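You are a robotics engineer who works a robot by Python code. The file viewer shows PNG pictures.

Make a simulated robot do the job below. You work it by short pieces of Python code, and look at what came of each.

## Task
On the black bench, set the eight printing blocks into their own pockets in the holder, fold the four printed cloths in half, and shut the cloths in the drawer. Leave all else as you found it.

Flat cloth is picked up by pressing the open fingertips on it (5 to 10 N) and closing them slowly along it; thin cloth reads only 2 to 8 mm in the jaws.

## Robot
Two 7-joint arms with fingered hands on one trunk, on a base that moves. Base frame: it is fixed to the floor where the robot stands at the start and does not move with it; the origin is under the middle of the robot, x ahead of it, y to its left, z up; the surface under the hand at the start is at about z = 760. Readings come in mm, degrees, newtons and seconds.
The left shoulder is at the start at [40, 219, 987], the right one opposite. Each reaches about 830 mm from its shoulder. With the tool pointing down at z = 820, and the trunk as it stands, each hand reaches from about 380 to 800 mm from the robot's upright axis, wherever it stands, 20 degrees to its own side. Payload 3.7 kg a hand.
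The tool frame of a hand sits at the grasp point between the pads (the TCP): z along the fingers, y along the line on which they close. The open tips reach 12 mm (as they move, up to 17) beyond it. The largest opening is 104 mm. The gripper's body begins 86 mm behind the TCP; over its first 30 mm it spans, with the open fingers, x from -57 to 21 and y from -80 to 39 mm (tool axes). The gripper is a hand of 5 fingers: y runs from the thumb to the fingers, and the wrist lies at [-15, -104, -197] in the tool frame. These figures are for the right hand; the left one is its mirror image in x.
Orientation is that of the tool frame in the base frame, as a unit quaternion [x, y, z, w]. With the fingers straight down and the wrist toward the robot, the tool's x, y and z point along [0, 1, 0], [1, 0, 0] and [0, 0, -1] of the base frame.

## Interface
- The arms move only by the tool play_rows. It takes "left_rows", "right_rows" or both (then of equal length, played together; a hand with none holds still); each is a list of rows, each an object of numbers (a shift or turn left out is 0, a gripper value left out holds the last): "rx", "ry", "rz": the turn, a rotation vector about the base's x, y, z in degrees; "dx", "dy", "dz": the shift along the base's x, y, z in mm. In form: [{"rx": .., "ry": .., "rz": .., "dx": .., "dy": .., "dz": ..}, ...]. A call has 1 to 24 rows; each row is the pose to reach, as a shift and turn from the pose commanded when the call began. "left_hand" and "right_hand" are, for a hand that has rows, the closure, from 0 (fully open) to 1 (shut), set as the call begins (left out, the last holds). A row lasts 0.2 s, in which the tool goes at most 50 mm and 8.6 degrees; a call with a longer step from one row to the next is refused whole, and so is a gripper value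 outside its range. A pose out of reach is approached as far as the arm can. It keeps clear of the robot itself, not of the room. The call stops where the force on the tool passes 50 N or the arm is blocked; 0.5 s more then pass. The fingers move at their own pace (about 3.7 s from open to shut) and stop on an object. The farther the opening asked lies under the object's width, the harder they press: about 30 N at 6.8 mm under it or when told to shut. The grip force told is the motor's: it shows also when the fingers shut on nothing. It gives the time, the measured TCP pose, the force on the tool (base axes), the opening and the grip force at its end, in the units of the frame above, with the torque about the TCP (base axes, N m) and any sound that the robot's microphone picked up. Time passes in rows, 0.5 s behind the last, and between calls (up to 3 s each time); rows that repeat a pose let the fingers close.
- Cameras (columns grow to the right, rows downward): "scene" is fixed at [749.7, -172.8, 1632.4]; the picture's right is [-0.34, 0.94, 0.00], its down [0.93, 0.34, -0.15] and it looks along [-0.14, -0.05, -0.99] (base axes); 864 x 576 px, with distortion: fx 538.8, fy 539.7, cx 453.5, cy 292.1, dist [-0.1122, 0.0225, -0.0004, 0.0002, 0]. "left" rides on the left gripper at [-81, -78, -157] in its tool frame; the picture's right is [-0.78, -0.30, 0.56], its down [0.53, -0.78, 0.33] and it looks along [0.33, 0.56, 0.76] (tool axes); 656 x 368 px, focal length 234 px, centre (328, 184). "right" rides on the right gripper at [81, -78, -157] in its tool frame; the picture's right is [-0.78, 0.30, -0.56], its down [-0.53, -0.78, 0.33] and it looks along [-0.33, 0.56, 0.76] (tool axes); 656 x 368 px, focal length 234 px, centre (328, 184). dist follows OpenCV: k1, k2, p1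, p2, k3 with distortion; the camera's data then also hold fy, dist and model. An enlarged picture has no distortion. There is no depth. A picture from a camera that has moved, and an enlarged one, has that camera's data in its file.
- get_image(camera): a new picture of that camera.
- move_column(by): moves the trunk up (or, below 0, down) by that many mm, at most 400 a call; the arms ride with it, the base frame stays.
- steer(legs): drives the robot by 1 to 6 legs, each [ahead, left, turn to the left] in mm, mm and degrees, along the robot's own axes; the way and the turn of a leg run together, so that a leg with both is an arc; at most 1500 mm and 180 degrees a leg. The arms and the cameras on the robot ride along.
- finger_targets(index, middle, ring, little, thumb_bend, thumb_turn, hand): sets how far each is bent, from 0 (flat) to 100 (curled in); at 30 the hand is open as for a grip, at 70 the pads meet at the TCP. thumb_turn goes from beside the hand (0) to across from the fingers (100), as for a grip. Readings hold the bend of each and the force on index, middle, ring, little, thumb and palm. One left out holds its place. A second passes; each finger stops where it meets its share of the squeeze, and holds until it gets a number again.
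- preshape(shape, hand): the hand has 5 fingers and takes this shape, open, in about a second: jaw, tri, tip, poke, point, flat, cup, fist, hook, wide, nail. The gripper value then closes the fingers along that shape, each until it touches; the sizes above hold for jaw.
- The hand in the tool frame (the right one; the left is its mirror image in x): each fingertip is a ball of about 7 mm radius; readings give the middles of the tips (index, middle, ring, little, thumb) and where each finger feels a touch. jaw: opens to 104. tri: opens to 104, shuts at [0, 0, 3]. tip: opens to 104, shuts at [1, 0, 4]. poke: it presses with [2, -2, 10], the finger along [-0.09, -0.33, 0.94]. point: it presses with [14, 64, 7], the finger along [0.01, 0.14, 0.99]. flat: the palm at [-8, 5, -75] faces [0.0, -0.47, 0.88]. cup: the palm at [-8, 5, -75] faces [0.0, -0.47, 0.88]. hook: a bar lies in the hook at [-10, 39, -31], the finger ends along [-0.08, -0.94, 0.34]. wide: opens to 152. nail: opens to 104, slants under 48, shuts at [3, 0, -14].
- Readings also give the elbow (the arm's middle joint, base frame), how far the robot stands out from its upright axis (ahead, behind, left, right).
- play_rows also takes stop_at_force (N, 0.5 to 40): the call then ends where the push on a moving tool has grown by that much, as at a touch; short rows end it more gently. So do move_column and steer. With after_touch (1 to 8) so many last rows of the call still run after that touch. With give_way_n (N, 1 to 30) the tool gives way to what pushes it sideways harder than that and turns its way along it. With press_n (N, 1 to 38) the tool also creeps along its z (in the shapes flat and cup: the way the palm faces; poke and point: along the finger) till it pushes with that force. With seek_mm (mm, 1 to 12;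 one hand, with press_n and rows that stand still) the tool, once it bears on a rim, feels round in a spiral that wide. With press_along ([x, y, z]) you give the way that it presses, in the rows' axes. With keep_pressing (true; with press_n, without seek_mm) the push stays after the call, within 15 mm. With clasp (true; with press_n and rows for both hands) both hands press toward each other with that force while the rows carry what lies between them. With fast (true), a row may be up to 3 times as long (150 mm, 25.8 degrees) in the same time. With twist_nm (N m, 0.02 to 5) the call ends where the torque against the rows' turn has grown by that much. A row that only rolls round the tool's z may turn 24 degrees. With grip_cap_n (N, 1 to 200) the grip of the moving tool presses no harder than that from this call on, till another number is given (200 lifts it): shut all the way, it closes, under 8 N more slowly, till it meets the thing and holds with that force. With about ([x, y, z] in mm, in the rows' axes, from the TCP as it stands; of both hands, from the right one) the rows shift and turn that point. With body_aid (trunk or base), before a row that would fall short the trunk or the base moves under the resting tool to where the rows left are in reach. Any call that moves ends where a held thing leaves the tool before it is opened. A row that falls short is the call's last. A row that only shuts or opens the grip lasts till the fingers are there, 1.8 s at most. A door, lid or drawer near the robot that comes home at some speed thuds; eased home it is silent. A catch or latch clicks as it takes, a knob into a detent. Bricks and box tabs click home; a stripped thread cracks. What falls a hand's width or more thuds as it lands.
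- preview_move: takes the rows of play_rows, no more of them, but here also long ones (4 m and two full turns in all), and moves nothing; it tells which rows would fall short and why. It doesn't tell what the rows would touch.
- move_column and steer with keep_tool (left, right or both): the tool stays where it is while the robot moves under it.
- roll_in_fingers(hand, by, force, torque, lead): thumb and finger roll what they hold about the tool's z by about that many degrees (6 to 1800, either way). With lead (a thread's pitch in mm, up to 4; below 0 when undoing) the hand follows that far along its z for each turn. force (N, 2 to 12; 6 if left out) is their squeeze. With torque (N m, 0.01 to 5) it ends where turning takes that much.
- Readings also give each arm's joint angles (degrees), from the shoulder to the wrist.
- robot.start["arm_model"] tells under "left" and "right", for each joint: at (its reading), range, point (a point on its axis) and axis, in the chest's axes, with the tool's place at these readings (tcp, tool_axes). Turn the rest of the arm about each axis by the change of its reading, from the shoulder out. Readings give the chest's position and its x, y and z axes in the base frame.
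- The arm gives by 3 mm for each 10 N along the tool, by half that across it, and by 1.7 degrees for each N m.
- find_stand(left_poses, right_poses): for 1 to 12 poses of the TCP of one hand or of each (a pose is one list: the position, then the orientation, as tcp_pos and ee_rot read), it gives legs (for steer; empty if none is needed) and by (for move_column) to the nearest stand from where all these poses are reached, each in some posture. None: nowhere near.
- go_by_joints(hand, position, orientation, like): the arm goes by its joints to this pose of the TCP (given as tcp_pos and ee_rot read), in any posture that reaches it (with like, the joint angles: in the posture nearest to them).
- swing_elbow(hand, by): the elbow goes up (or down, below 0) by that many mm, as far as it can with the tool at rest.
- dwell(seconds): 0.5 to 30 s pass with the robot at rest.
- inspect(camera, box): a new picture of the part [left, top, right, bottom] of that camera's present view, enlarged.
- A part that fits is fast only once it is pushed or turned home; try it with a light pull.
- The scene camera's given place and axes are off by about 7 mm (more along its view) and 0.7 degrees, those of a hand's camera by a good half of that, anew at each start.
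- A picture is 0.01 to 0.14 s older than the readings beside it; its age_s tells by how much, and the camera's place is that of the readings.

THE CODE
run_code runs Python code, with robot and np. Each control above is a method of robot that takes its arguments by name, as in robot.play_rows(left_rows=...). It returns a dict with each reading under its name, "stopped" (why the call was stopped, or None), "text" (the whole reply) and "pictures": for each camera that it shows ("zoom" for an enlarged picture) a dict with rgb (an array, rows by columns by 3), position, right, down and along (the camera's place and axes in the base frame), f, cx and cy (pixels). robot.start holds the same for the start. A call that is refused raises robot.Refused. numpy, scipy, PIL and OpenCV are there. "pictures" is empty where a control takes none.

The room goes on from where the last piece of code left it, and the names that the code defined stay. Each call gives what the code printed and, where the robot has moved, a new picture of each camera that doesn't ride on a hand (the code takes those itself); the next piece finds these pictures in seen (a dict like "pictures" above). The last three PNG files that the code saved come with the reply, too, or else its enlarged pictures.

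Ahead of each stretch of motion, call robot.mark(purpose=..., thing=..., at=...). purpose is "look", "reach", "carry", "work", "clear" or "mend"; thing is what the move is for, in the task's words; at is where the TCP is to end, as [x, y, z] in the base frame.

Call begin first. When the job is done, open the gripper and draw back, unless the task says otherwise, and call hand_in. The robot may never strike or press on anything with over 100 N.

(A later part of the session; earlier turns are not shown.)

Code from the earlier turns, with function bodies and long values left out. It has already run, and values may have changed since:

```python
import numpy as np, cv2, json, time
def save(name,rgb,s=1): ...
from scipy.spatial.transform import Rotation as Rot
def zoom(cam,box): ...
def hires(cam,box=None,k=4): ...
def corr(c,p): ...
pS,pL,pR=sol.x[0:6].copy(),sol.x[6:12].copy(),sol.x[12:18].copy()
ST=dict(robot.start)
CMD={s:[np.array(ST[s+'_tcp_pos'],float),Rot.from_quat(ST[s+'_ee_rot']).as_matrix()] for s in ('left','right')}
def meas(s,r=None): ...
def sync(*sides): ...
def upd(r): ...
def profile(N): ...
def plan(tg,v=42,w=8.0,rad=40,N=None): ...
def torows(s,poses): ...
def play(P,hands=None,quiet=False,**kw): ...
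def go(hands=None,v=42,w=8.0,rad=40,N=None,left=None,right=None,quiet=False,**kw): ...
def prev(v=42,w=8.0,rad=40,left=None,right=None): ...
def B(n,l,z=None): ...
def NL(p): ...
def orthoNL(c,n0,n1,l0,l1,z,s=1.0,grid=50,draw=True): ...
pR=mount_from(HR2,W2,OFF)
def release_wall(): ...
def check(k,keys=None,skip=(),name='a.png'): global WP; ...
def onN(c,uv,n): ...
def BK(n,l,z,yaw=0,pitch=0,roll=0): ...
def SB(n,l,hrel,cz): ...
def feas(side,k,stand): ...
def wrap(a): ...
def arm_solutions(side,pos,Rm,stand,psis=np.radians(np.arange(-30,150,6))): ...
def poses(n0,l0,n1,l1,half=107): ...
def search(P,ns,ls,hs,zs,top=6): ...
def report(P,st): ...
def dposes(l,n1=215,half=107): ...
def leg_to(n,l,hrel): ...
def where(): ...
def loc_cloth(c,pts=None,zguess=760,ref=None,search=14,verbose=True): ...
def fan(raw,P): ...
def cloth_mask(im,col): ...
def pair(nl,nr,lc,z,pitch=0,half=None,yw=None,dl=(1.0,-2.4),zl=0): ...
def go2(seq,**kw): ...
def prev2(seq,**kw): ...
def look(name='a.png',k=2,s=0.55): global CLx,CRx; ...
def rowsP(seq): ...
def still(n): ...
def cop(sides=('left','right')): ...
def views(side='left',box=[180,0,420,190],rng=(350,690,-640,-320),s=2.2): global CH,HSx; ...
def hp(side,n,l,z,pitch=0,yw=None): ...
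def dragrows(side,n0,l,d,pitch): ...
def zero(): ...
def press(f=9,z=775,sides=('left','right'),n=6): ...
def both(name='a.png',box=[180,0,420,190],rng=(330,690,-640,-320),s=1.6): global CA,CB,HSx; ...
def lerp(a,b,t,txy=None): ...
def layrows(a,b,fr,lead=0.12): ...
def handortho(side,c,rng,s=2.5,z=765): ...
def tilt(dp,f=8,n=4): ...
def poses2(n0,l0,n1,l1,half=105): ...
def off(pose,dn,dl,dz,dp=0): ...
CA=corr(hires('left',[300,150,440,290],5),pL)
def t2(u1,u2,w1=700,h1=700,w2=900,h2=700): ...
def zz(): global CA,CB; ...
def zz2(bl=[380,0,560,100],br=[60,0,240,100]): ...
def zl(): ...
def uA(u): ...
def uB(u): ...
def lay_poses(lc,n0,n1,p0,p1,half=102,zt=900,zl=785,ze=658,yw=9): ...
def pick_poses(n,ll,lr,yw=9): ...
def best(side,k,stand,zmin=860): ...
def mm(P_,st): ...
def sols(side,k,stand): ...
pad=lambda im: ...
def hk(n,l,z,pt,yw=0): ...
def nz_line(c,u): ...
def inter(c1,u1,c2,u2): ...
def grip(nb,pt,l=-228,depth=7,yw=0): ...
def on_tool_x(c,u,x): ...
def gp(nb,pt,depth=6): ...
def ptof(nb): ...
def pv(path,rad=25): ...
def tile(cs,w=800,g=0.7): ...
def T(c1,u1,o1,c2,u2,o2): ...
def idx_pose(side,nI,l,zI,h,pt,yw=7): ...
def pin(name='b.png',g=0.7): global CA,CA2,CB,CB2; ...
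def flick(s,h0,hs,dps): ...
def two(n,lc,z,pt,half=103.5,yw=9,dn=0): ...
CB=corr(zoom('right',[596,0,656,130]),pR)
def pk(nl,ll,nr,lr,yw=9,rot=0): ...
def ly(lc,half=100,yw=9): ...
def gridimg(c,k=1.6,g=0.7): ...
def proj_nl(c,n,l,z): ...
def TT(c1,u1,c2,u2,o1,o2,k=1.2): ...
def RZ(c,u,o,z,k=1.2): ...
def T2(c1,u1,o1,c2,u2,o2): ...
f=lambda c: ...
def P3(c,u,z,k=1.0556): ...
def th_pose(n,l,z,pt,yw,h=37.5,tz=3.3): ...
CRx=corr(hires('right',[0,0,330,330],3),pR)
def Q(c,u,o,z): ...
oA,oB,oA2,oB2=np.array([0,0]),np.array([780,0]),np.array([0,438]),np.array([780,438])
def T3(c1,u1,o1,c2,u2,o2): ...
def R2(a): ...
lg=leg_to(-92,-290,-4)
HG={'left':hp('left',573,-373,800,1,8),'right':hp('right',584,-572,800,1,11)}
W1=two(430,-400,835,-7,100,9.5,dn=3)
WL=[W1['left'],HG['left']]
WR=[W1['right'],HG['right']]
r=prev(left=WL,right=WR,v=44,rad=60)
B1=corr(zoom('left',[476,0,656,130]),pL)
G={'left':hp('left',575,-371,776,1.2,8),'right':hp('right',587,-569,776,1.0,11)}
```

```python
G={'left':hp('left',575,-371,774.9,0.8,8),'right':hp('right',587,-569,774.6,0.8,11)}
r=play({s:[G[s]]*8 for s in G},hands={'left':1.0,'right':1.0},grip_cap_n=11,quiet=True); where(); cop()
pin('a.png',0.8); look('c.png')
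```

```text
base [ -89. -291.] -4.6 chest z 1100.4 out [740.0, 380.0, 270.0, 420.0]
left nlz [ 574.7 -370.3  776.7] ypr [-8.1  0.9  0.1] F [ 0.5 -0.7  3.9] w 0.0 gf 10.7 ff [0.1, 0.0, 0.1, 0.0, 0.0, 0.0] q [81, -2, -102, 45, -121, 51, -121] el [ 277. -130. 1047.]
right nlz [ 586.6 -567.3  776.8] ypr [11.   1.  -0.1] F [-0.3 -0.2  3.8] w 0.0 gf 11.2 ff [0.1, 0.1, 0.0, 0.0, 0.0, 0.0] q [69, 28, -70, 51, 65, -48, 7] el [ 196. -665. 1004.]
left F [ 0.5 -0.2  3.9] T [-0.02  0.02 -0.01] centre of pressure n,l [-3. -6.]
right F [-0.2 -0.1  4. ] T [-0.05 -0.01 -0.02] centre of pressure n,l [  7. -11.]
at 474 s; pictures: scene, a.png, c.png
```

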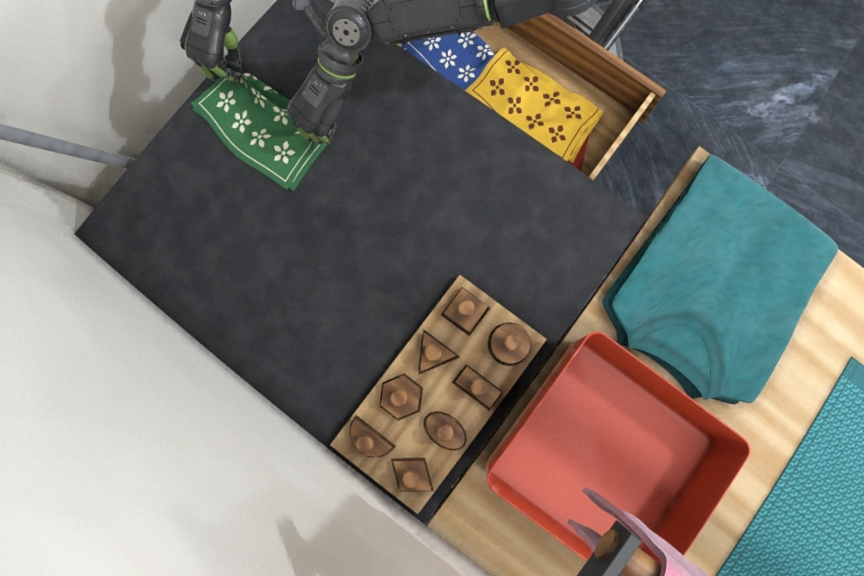

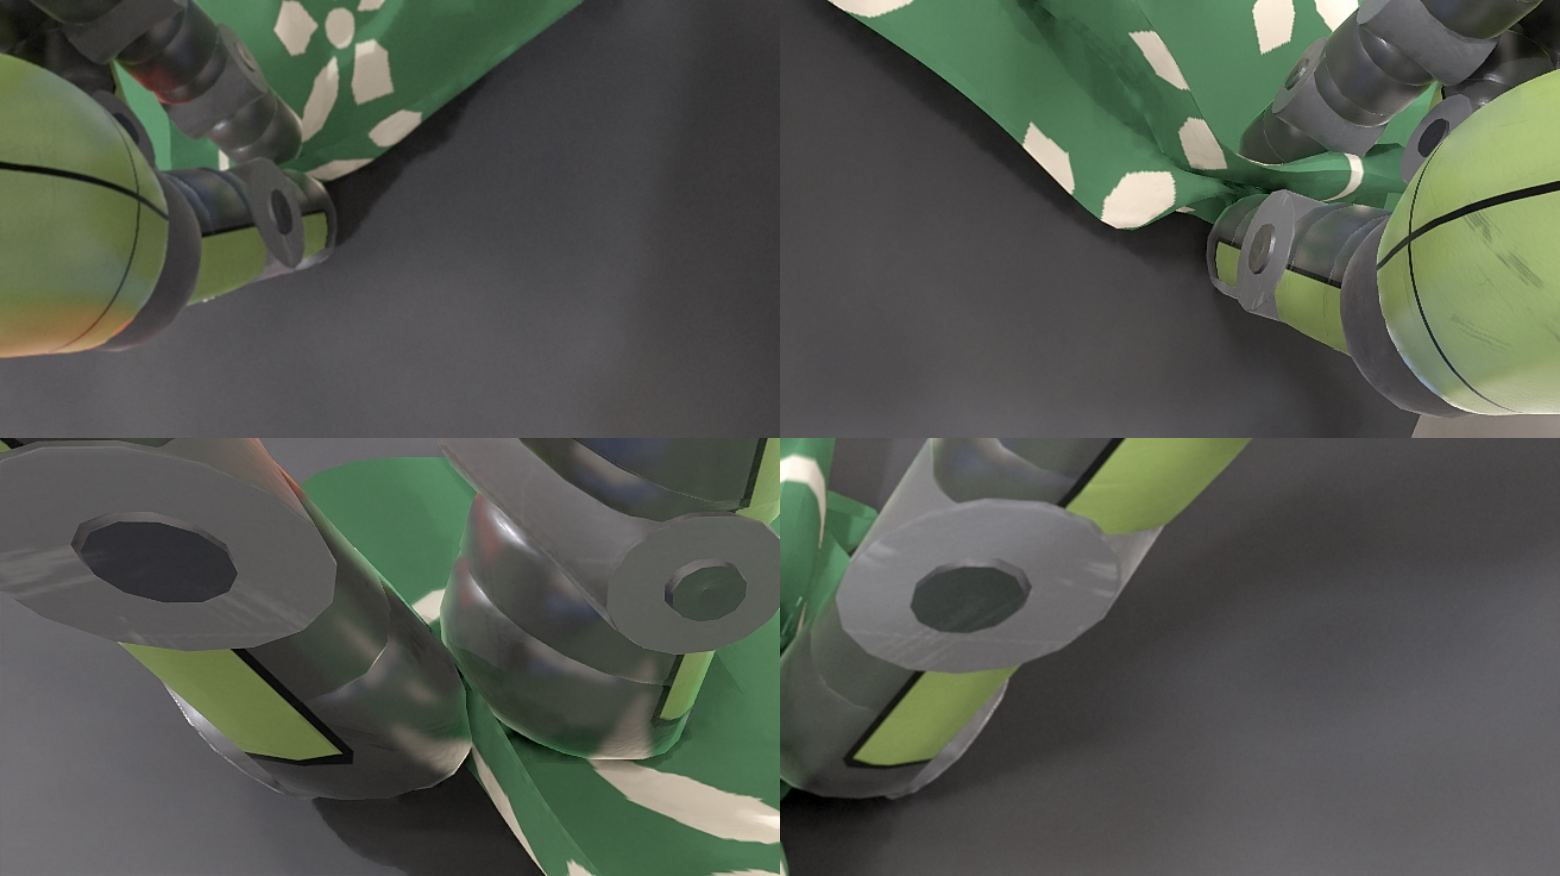

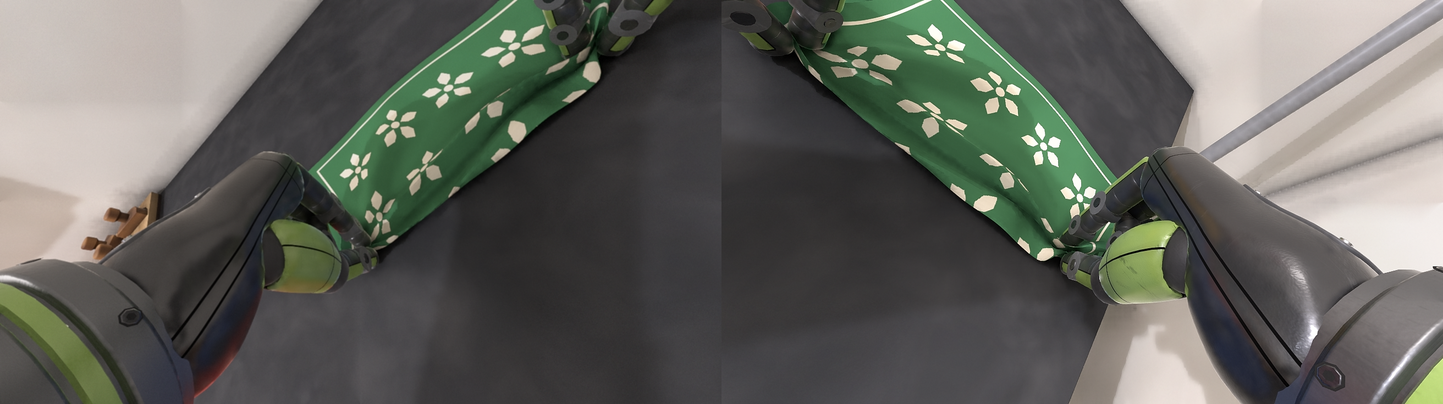

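```python
LC=-326
robot.mark(purpose='carry',thing='green printed cloth',at=B(192,LC-99,655).round().tolist())
P={s:[off(tuple(CMD[s]),dn,0,dz,dp) for dn,dz,dp in ((0,4,0),(0,9,-0.5),(0,17,-1.5),(-1,27,-2.5),(-2,36,-3))] for s in ('left','right')}
r=play(P,hands={'left':1.0,'right':1.0},grip_cap_n=12,quiet=True); where()
pin('a.png',0.8); look('c.png')
```

```text
base [ -89. -291.] -4.6 chest z 1098.7 out [740.0, 380.0, 270.0, 420.0]
left nlz [ 572.5 -370.1  810.2] ypr [-8.2 -1.9 -0.3] F [ 0.3 -0.5 -0.1] w 0.0 gf 12.2 ff [0.1, 0.1, 0.0, 0.0, 0.1, 0.0] q [82, -1, -94, 46, -120, 58, -127] el [ 280. -125. 1056.]
right nlz [ 584.4 -566.6  811.2] ypr [11.1 -2.   0.3] F [-0.   0.4 -0.1] w 0.0 gf 12.1 ff [0.1, 0.0, 0.0, 0.1, 0.0, 0.0] q [73, 28, -70, 51, 67, -55, 7] el [ 203. -665. 1021.]
at 476 s; pictures: scene, a.png, c.png
```

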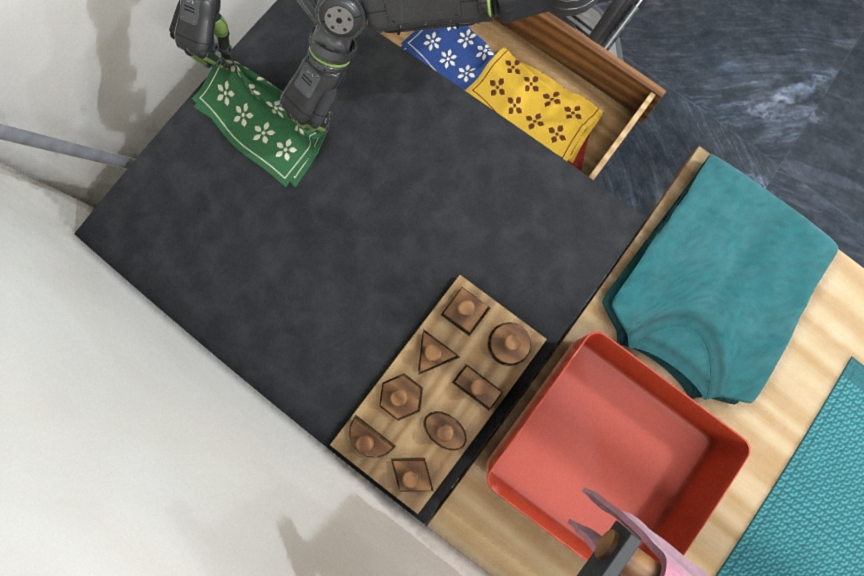

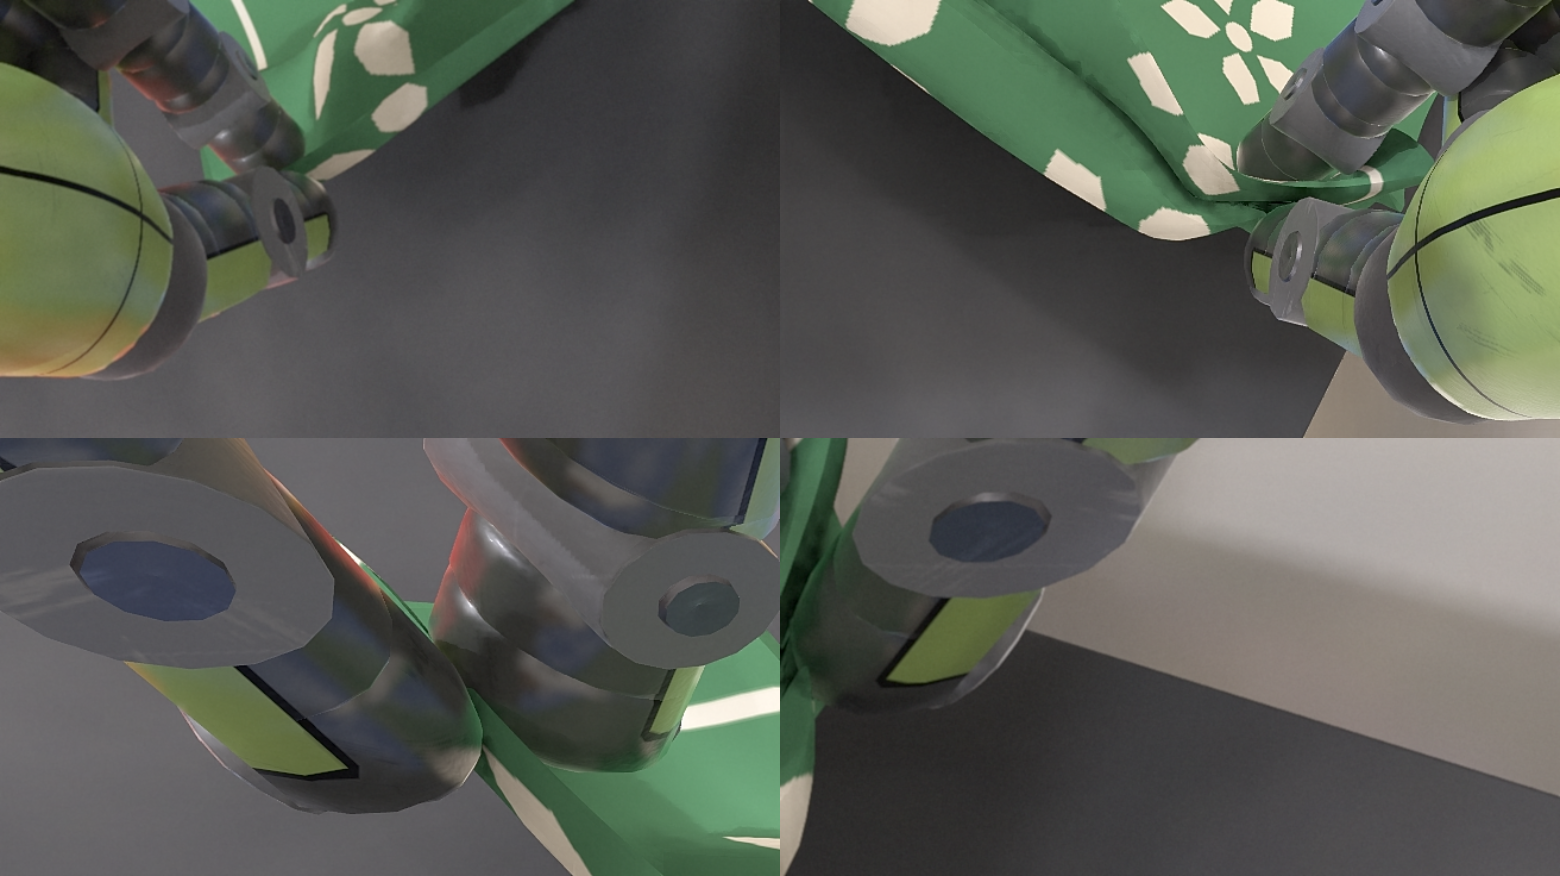

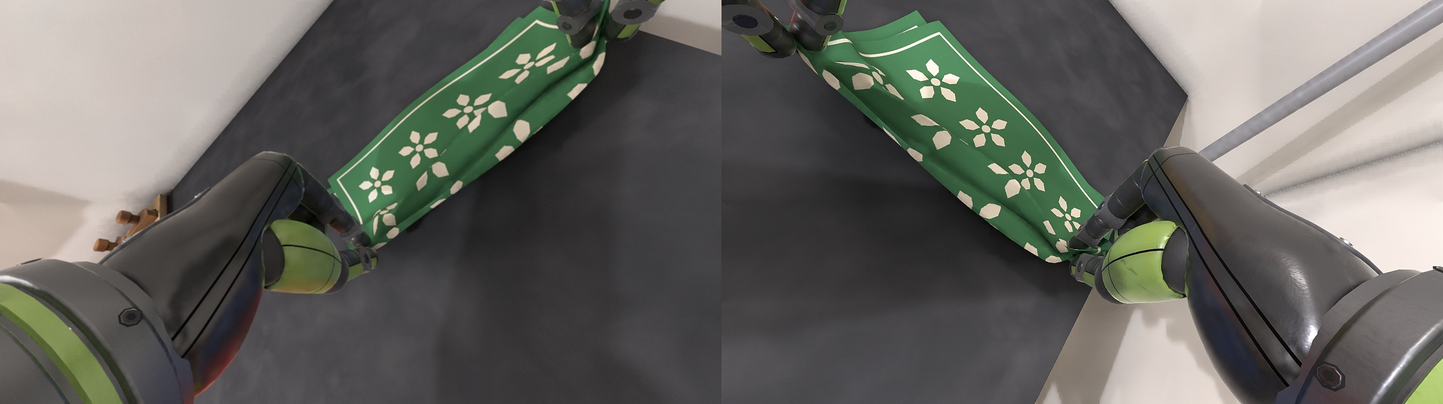

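```python
W0={'left':hp('left',550,-355,882,-6,8.5),'right':hp('right',560,-553,882,-6,10.7)}
W1=two(470,-405,928,-11,99,9.6,dn=2.5); W2=two(338,LC,920,-15,99,9.6)
WL=[w['left'] for w in (W0,W1,W2)]; WR=[w['right'] for w in (W0,W1,W2)]
r=prev(left=WL,right=WR,v=28,rad=40)
if 'every row is in reach' in r['text']:
    go(left=WL,right=WR,v=28,rad=40,hands={'left':1.0,'right':1.0},quiet=True); where(); look('c.png')
    HSx=corr(hires('scene',[340,0,600,150],4),pS); save('a.png',(HSx['rgb']/255.)**0.9*255)
```

```text
14 rows: every row is in reach
left fingertips at the last pose, as now bent (base frame): [[260.0, -320.0, 913.0], [271.0, -312.0, 976.0], [279.0, -297.0, 984.0], [284.0, -286.0, 987.0], [248.0, -313.0, 918.0]]
right fingertips at the last pose, as now bent (base frame): [[201.0, -504.0, 914.0], [206.0, -517.0, 977.0], [205.0, -533.0, 983.0], [202.0, -545.0, 988.0], [188.0, -509.0, 919.0]]
base [ -89. -291.] -4.6 chest z 1099.6 out [500.0, 380.0, 470.0, 480.0]
left nlz [ 337.6 -225.5  920. ] ypr [ -9.8 -14.7  -2.6] F [ 0.3 -0.3  0.1] w 0.0 gf 12.2 ff [0.0, 0.1, 0.0, 0.0, 0.0, 0.0] q [94, 41, -87, 119, -106, 85, -105] el [ 235.   95. 1120.]
right nlz [ 337.2 -423.   920.1] ypr [  9.6 -14.7   2.3] F [0.1 0.9 0.3] w 0.0 gf 11.7 ff [0.0, 0.0, 0.0, 0.0, 0.0, 0.1] q [82, 39, -72, 115, 70, -91, 60] el [ 177. -717. 1068.]
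at 480 s; pictures: scene, c.png, a.png
```

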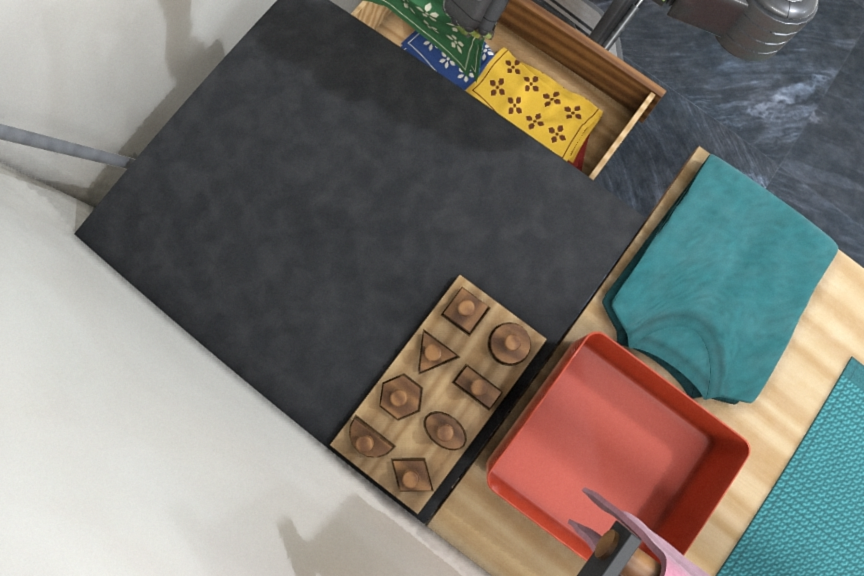

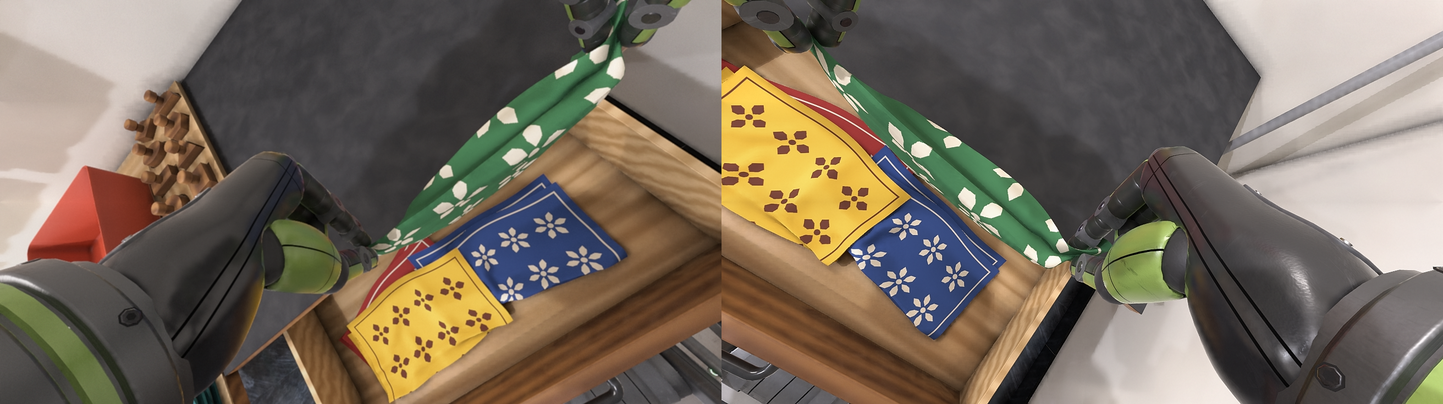

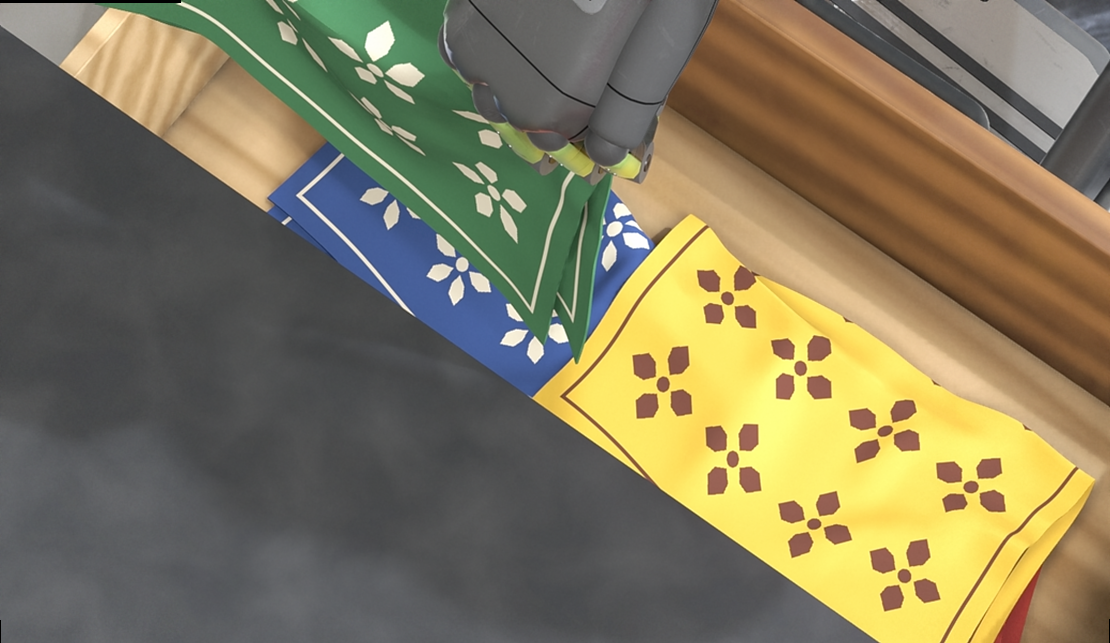

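```python
B1=corr(hires('right',[70,110,200,260],6),pR); B2=corr(hires('left',[370,210,490,330],6),pL)
h=760; fz=lambda c: cv2.resize((c['rgb']/255.)**1.1*255,(int(c['rgb'].shape[1]*h/c['rgb'].shape[0]),h),interpolation=cv2.INTER_AREA)
save('e.png',np.hstack([fz(B1),fz(B2)]))
print(onN(HSx,[(543,345),(578,362),(330,145),(110,12)],333).round())
S=two(338,LC,790,-15,99,9.6); E=two(194,LC,658,-15,99,9.6)
P=plan({s:[S[s]] for s in S},30,8,30)
fr=profile(12)
for s in P: P[s]=list(P[s])+layrows(S[s],E[s],fr,0.05)
t=robot.preview_move(**{s+'_rows':torows(s,P[s]) for s in P})['text']; print(len(P['left']),t[:300])
```

```text
[[ 333. -233.  758.]
 [ 333. -214.  763.]
 [ 333. -348.  796.]
 [ 333. -470.  781.]]
18 every row is in reach
left fingertips at the last pose, as now bent (base frame): [[122.0, -277.0, 651.0], [134.0, -270.0, 714.0], [142.0, -254.0, 722.0], [146.0, -243.0, 725.0], [110.0, -271.0, 656.0]]
right fingertips at the last pose, as now bent (base frame): [[63.0, -461.0, 652.0], [69.0, -474.
at 480 s; pictures: scene, e.png
```

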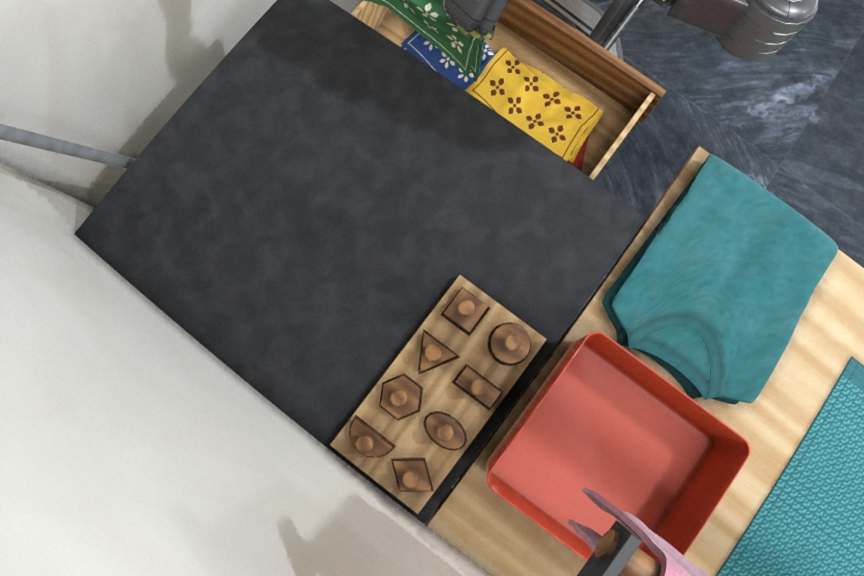

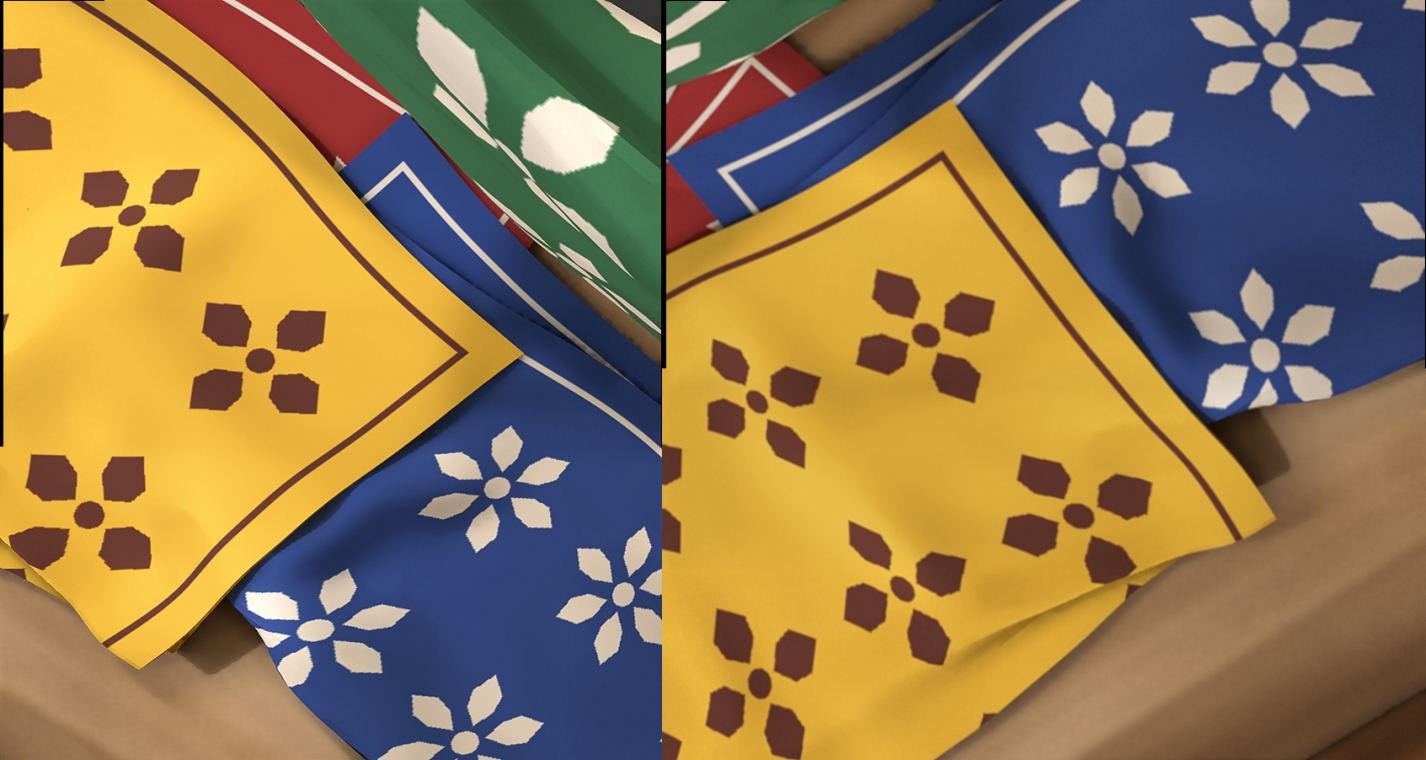

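```python
play(P,hands={'left':1.0,'right':1.0},quiet=True); where(); look('c.png')
HSx=corr(hires('scene',[340,0,680,220],4),pS); save('a.png',(orthoNL(HSx,120,420,-520,80,640,2.0,20)/255.)**0.9*255)
```

```text
base [ -89. -291.] -4.6 chest z 1099.8 out [360.0, 380.0, 470.0, 500.0]
left nlz [ 193.3 -226.   658.7] ypr [ -9.9 -14.6  -2.5] F [ 0.2 -0.8  0.2] w 0.0 gf 12.0 ff [0.0, 0.1, 0.1, 0.0, 0.0, 0.0] q [58, 38, -110, 127, -158, 78, -80] el [200.  84. 955.]
right nlz [ 192.5 -423.2  658.9] ypr [  9.8 -14.4   2.6] F [0.1 0.9 0.5] w 0.0 gf 12.6 ff [0.0, 0.0, 0.1, 0.0, 0.0, 0.1] q [46, 45, -94, 126, 22, -73, 78] el [  88. -737.  934.]
at 484 s; pictures: scene, c.png, a.png
```

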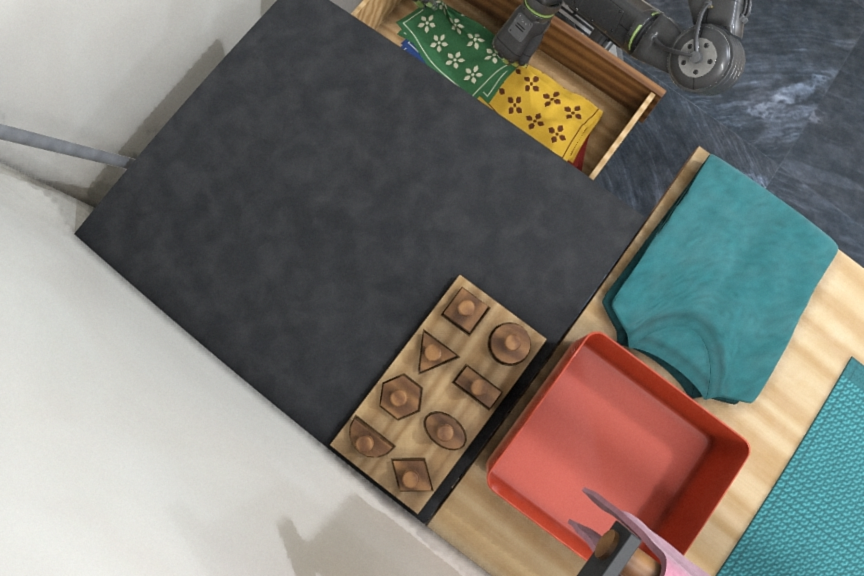

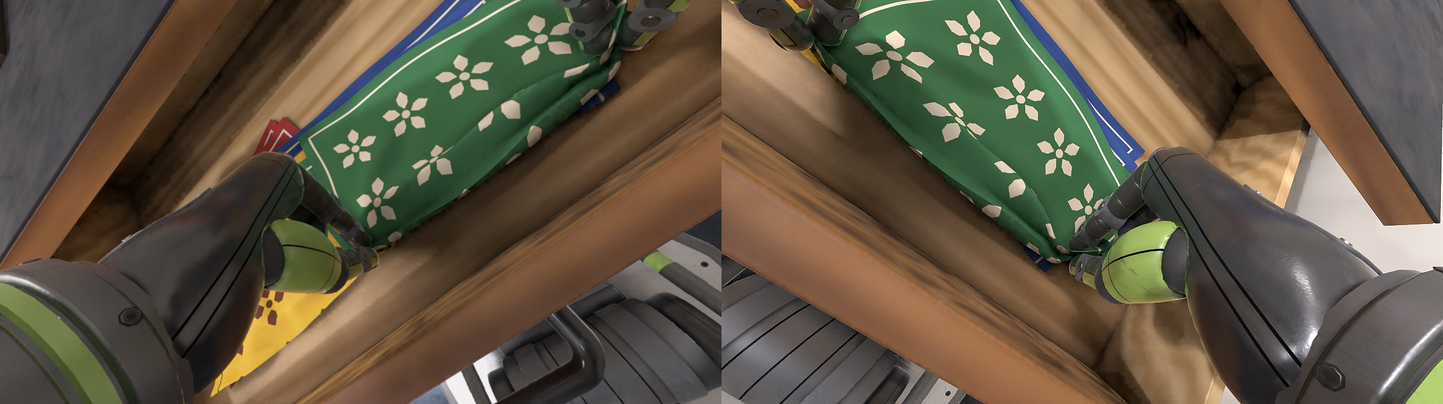

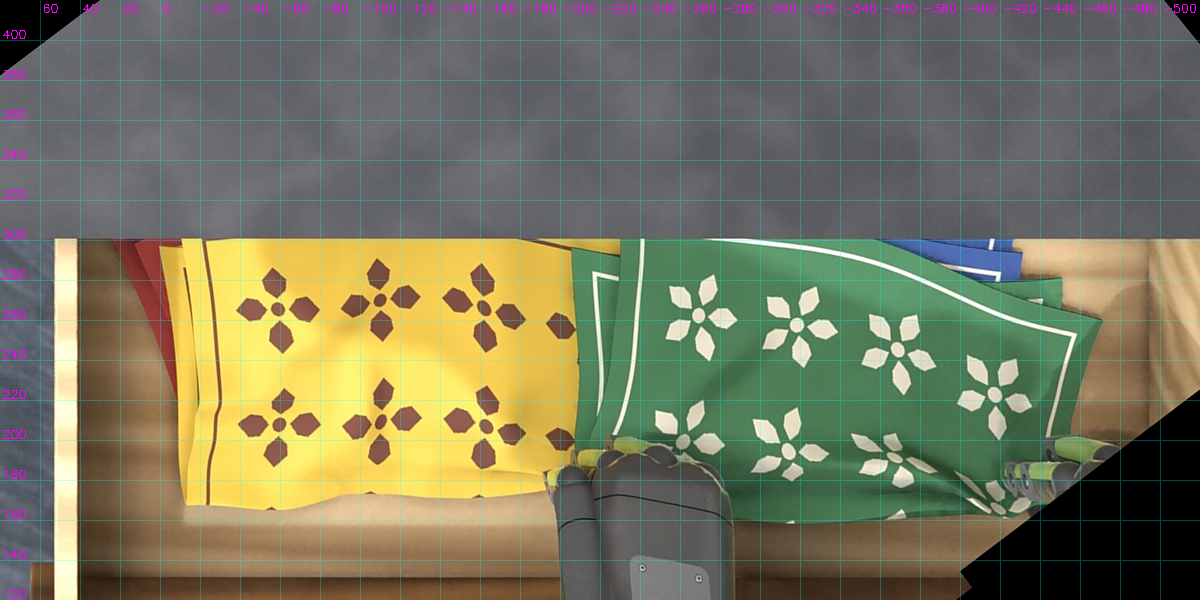

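```python
robot.mark(purpose='clear',thing='green printed cloth',at=B(205,-424,715).round().tolist())
P={s:[off(tuple(CMD[s]),dn,0,dz) for dn,dz in ((0,0.5),(0,2),(0,4),(1,10),(3,26),(8,46),(12,56))] for s in ('left','right')}
play(P,hands={'left':0.78,'right':0.74},quiet=True); where(); look('c.png')
o1=orthoNL(CLx,140,380,-520,-160,634,3,20); o2=orthoNL(CRx,140,380,-520,-160,634,3,20)
save('a.png',(np.vstack([o1,o2])/255.)**0.75*255)
HSx=corr(hires('scene',[340,0,560,130],5),pS); save('b.png',(orthoNL(HSx,140,320,-520,-160,640,3,20)/255.)**0.8*255)
```

```text
base [ -89. -291.] -4.6 chest z 1099.8 out [370.0, 380.0, 470.0, 500.0]
left nlz [ 205.7 -225.3  714.8] ypr [ -9.8 -14.6  -2.5] F [ 0.2 -0.7  0.3] w 23.6 gf 0.1 ff [0.0, 0.1, 0.1, 0.0, 0.1, 0.0] q [64, 39, -106, 133, -149, 82, -82] el [212.  91. 984.]
right nlz [ 204.7 -423.1  715. ] ypr [  9.9 -14.5   2.5] F [0.  0.9 0.3] w 30.2 gf 0.0 ff [0.1, 0.1, 0.0, 0.0, 0.0, 0.1] q [52, 46, -89, 132, 31, -80, 76] el [ 101. -742.  955.]
at 486 s; pictures: scene, c.png, a.png, b.png
```

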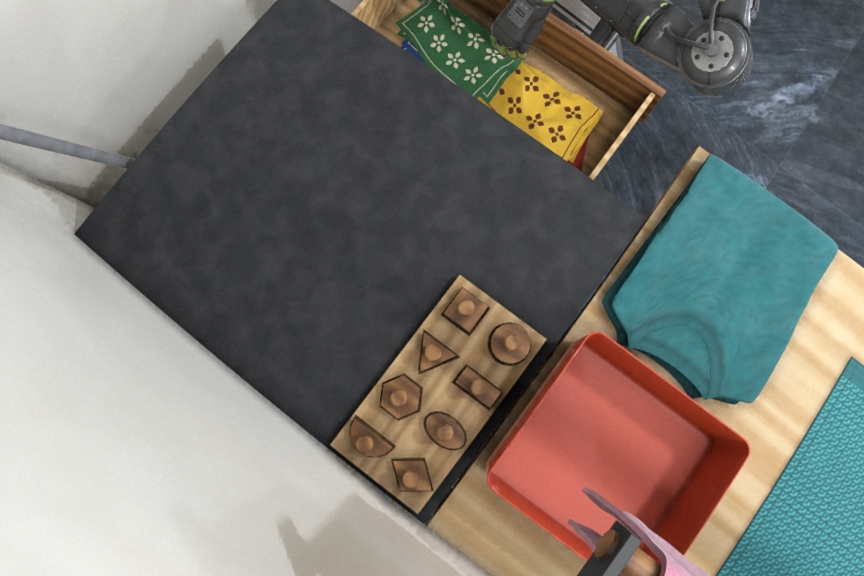

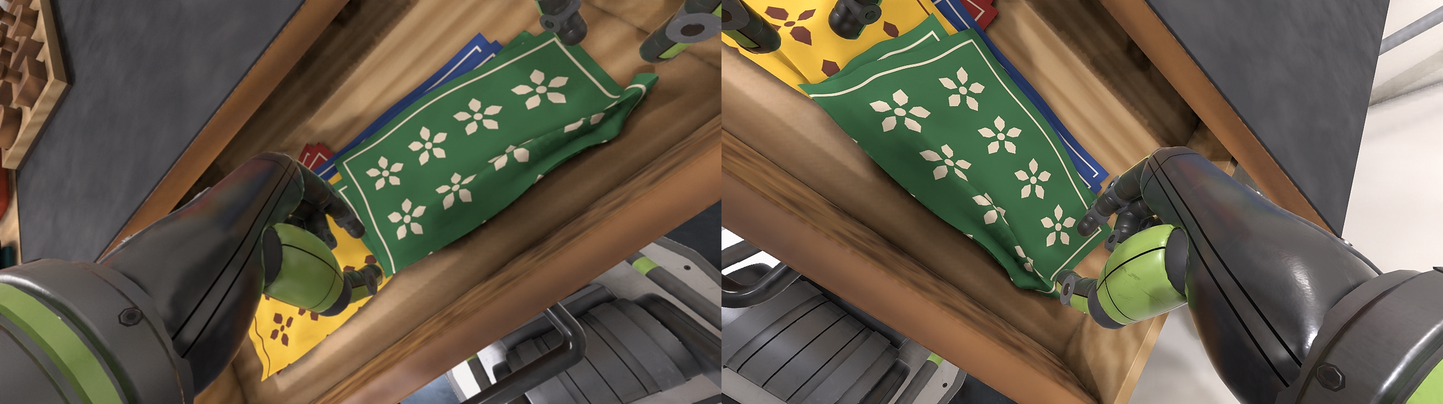

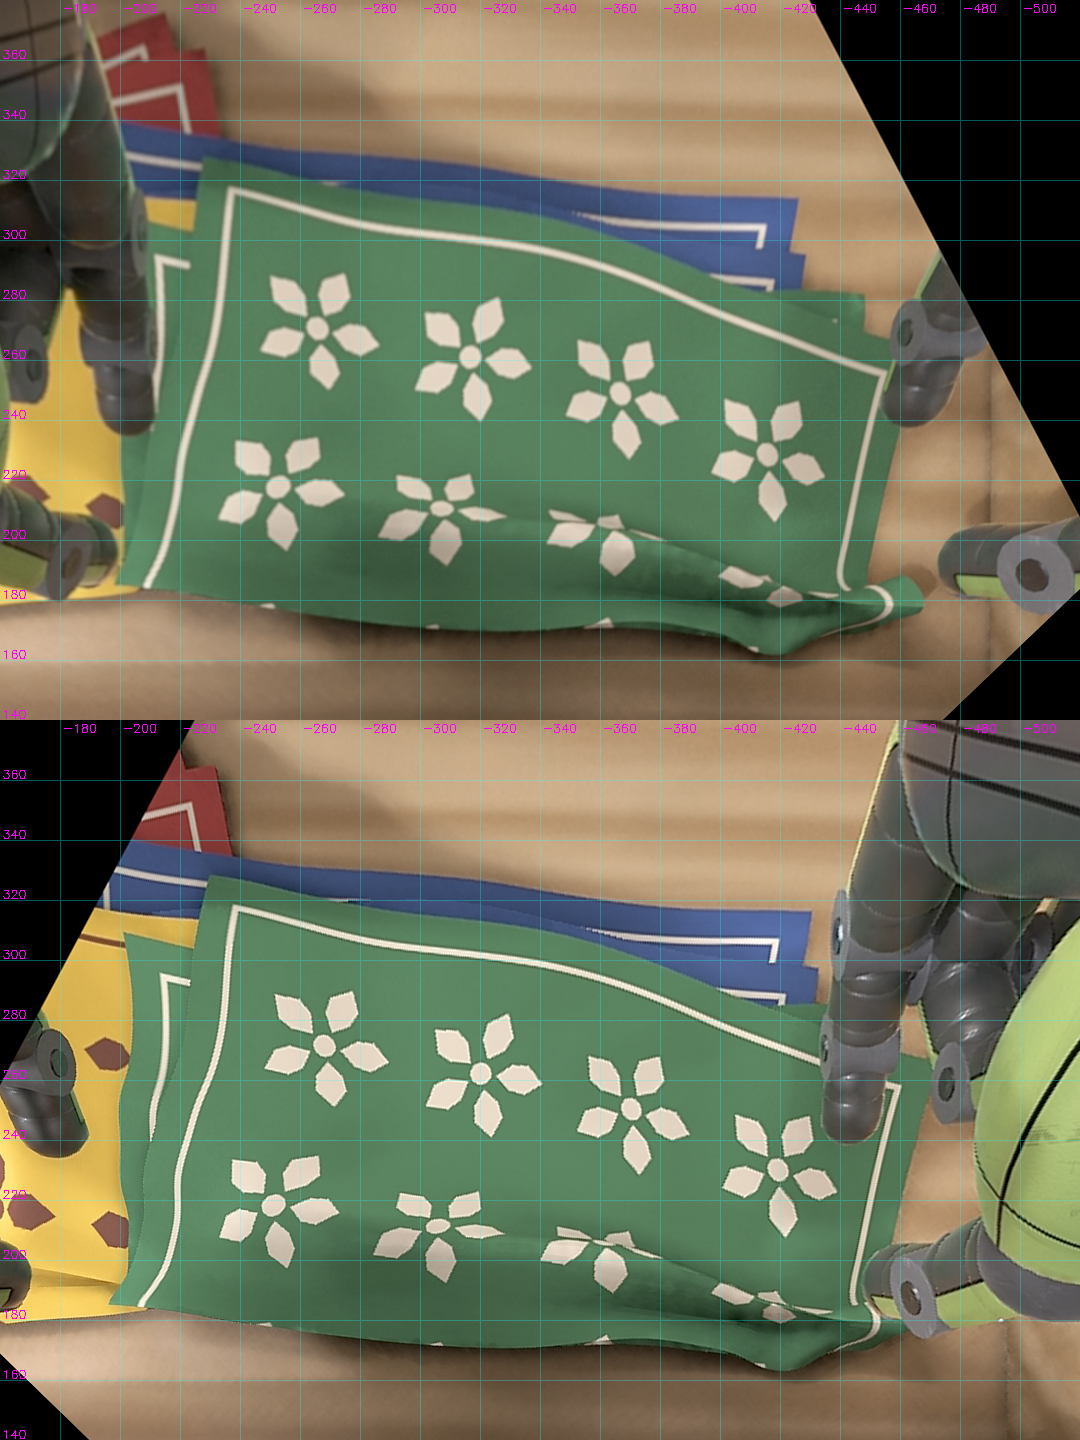

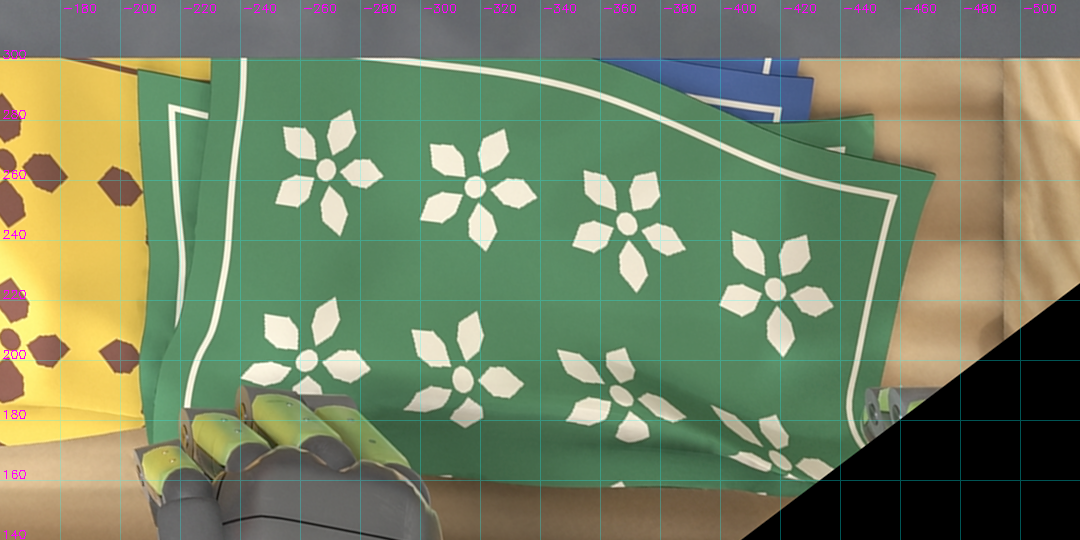

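```python
def Rn(a): return Rot.from_rotvec(np.radians(a)*B(1,0,0)).as_matrix()
def ipose(nI,lI,zI,pt,yw,ro,h=17.6):
    R_=Rn(ro)@hp('left',0,0,0,pt,yw)[1]; return (B(nI,lI,zI)-R_@np.array([0,h,3.8]),R_)
HL=ipose(255,-457,664,-12,0,-10)
PRr=plan({'right':[hp('right',255,-440,805,-14,9),hp('right',400,-500,860,-8,9),hp('right',500,-530,870,-4,9)]},44,8,40)['right']
PLl=plan({'left':[ipose(245,-330,715,-14,5,-4),ipose(254,-440,700,-12,1,-9),HL]},36,8,30)['left']
nL=len(PLl); nR=len(PRr); lag=3; N=max(nL+lag,nR)
PLl=[tuple(CMD['left'])]*lag+list(PLl); PLl+= [PLl[-1]]*(N-len(PLl)); PRr=list(PRr)+[PRr[-1]]*(N-nR)
for a,b in zip(PLl,PRr): print(np.r_[NL(a[0]),a[0][2]].round(),np.r_[NL(b[0]),b[0][2]].round())
print(robot.preview_move(left_rows=torows('left',PLl),right_rows=torows('right',PRr))['text'][:600])
S_=SB(-89,-291,-4.6,1099); print(best('left',HL,S_),best('left',ipose(285,-452,638,-12,0,-10),S_))
```

```text
[ 206. -227.  714.] [ 216. -428.  733.]
[ 206. -227.  714.] [ 235. -434.  767.]
[ 206. -227.  714.] [ 260. -443.  801.]
[ 210. -243.  715.] [ 296. -457.  820.]
[ 216. -272.  718.] [ 334. -473.  835.]
[ 224. -304.  721.] [ 372. -488.  849.]
[ 229. -337.  721.] [ 411. -503.  860.]
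[ 232. -370.  717.] [ 452. -516.  865.]
[ 235. -403.  712.] [ 483. -525.  868.]
[ 237. -434.  702.] [ 500. -530.  870.]
[ 238. -450.  683.] [ 500. -530.  870.]
[ 239. -456.  671.] [ 500. -530.  870.]
every row is in reach
left fingertips at the last pose, as now bent (base frame): [[108.0, -511.0, 664.0], [103.0, -490.0, 716.0], [107.0, -474.0, 721.0], [111.0, -461.0, 726.0], [74.0, -499.0, 672.0]]
right fingertips at the last pose, as now bent (base frame): [[340.0, -656.0, 865.0], [317.0, -661.0, 917.0], [313.0, -678.0, 925.0], [311.0, -688.0, 932.0], [298.0, -650.0, 869.0]]
(19.557132275786437, array([  68.2471052 ,   -3.44286772, -111.72090338,   93.75114652, -141.97777633,   74.33505239,  -59.97442103]), array([ 202.19811316, -206.00511241,  975.08436353])) (20.683714792876017, array([  66.23928973,   -2.31628521, -112.14431045,   86.85867278, -142.87016422,   68.44668796,  -64.33743481]), array([ 200.8678709 , -198.71242442,  964.58000073]))
at 486 s; pictures: scene
```

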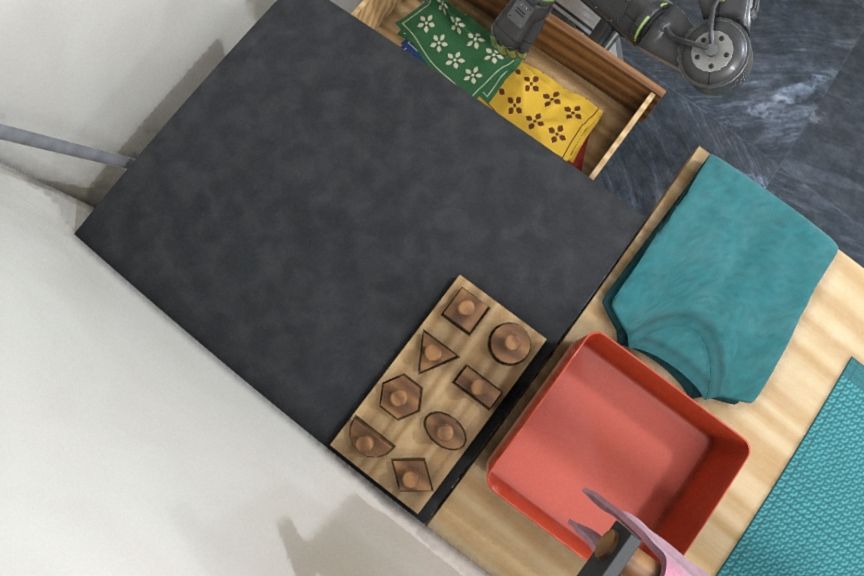

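```python
robot.mark(purpose='mend',thing='green printed cloth',at=ipose(284,-452,638,-12,0,-10)[0].round().tolist())
play({'left':PLl,'right':PRr},hands={'left':0.78,'right':0.4},quiet=True); where(); zero()
p,Rm=meas('left'); tips=np.array(ST['left_fingertips']); print([np.r_[NL(p+Rm@t),(p+Rm@t)[2]].round(1) for t in tips[[0,4]]])
A1=corr(hires('left',[270,110,490,330],4),pL)
save('e.png',np.hstack([cv2.resize((A1['rgb']/255.)**0.6*255,(720,720)),cv2.resize((orthoNL(A1,190,310,-520,-400,628,6,10)/255.)**0.6*255,(720,720))]))
```

```text
base [ -89. -291.] -4.6 chest z 1098.4 out [660.0, 380.0, 270.0, 490.0]
left nlz [ 238.1 -454.6  670.8] ypr [ -2.3 -11.6 -10. ] F [ 0.2 -0.4  0. ] w 23.6 gf 0.0 ff [0.0, 0.0, 0.0, 0.1, 0.1, 0.1] q [57, 0, -101, 95, -151, 82, -70] el [ 230. -117.  925.]
right nlz [ 499.2 -528.   870.5] ypr [ 9.  -4.   0.6] F [0.2 0.5 0. ] w 60.2 gf 0.0 ff [0.1, 0.1, 0.0, 0.0, 0.1, 0.0] q [77, 40, -74, 84, 63, -67, 32] el [ 169. -722. 1048.]
[array([ 254.2, -456.3,  663.1]), array([ 219.1, -454.2,  672. ])]
at 490 s; pictures: scene, e.png
```

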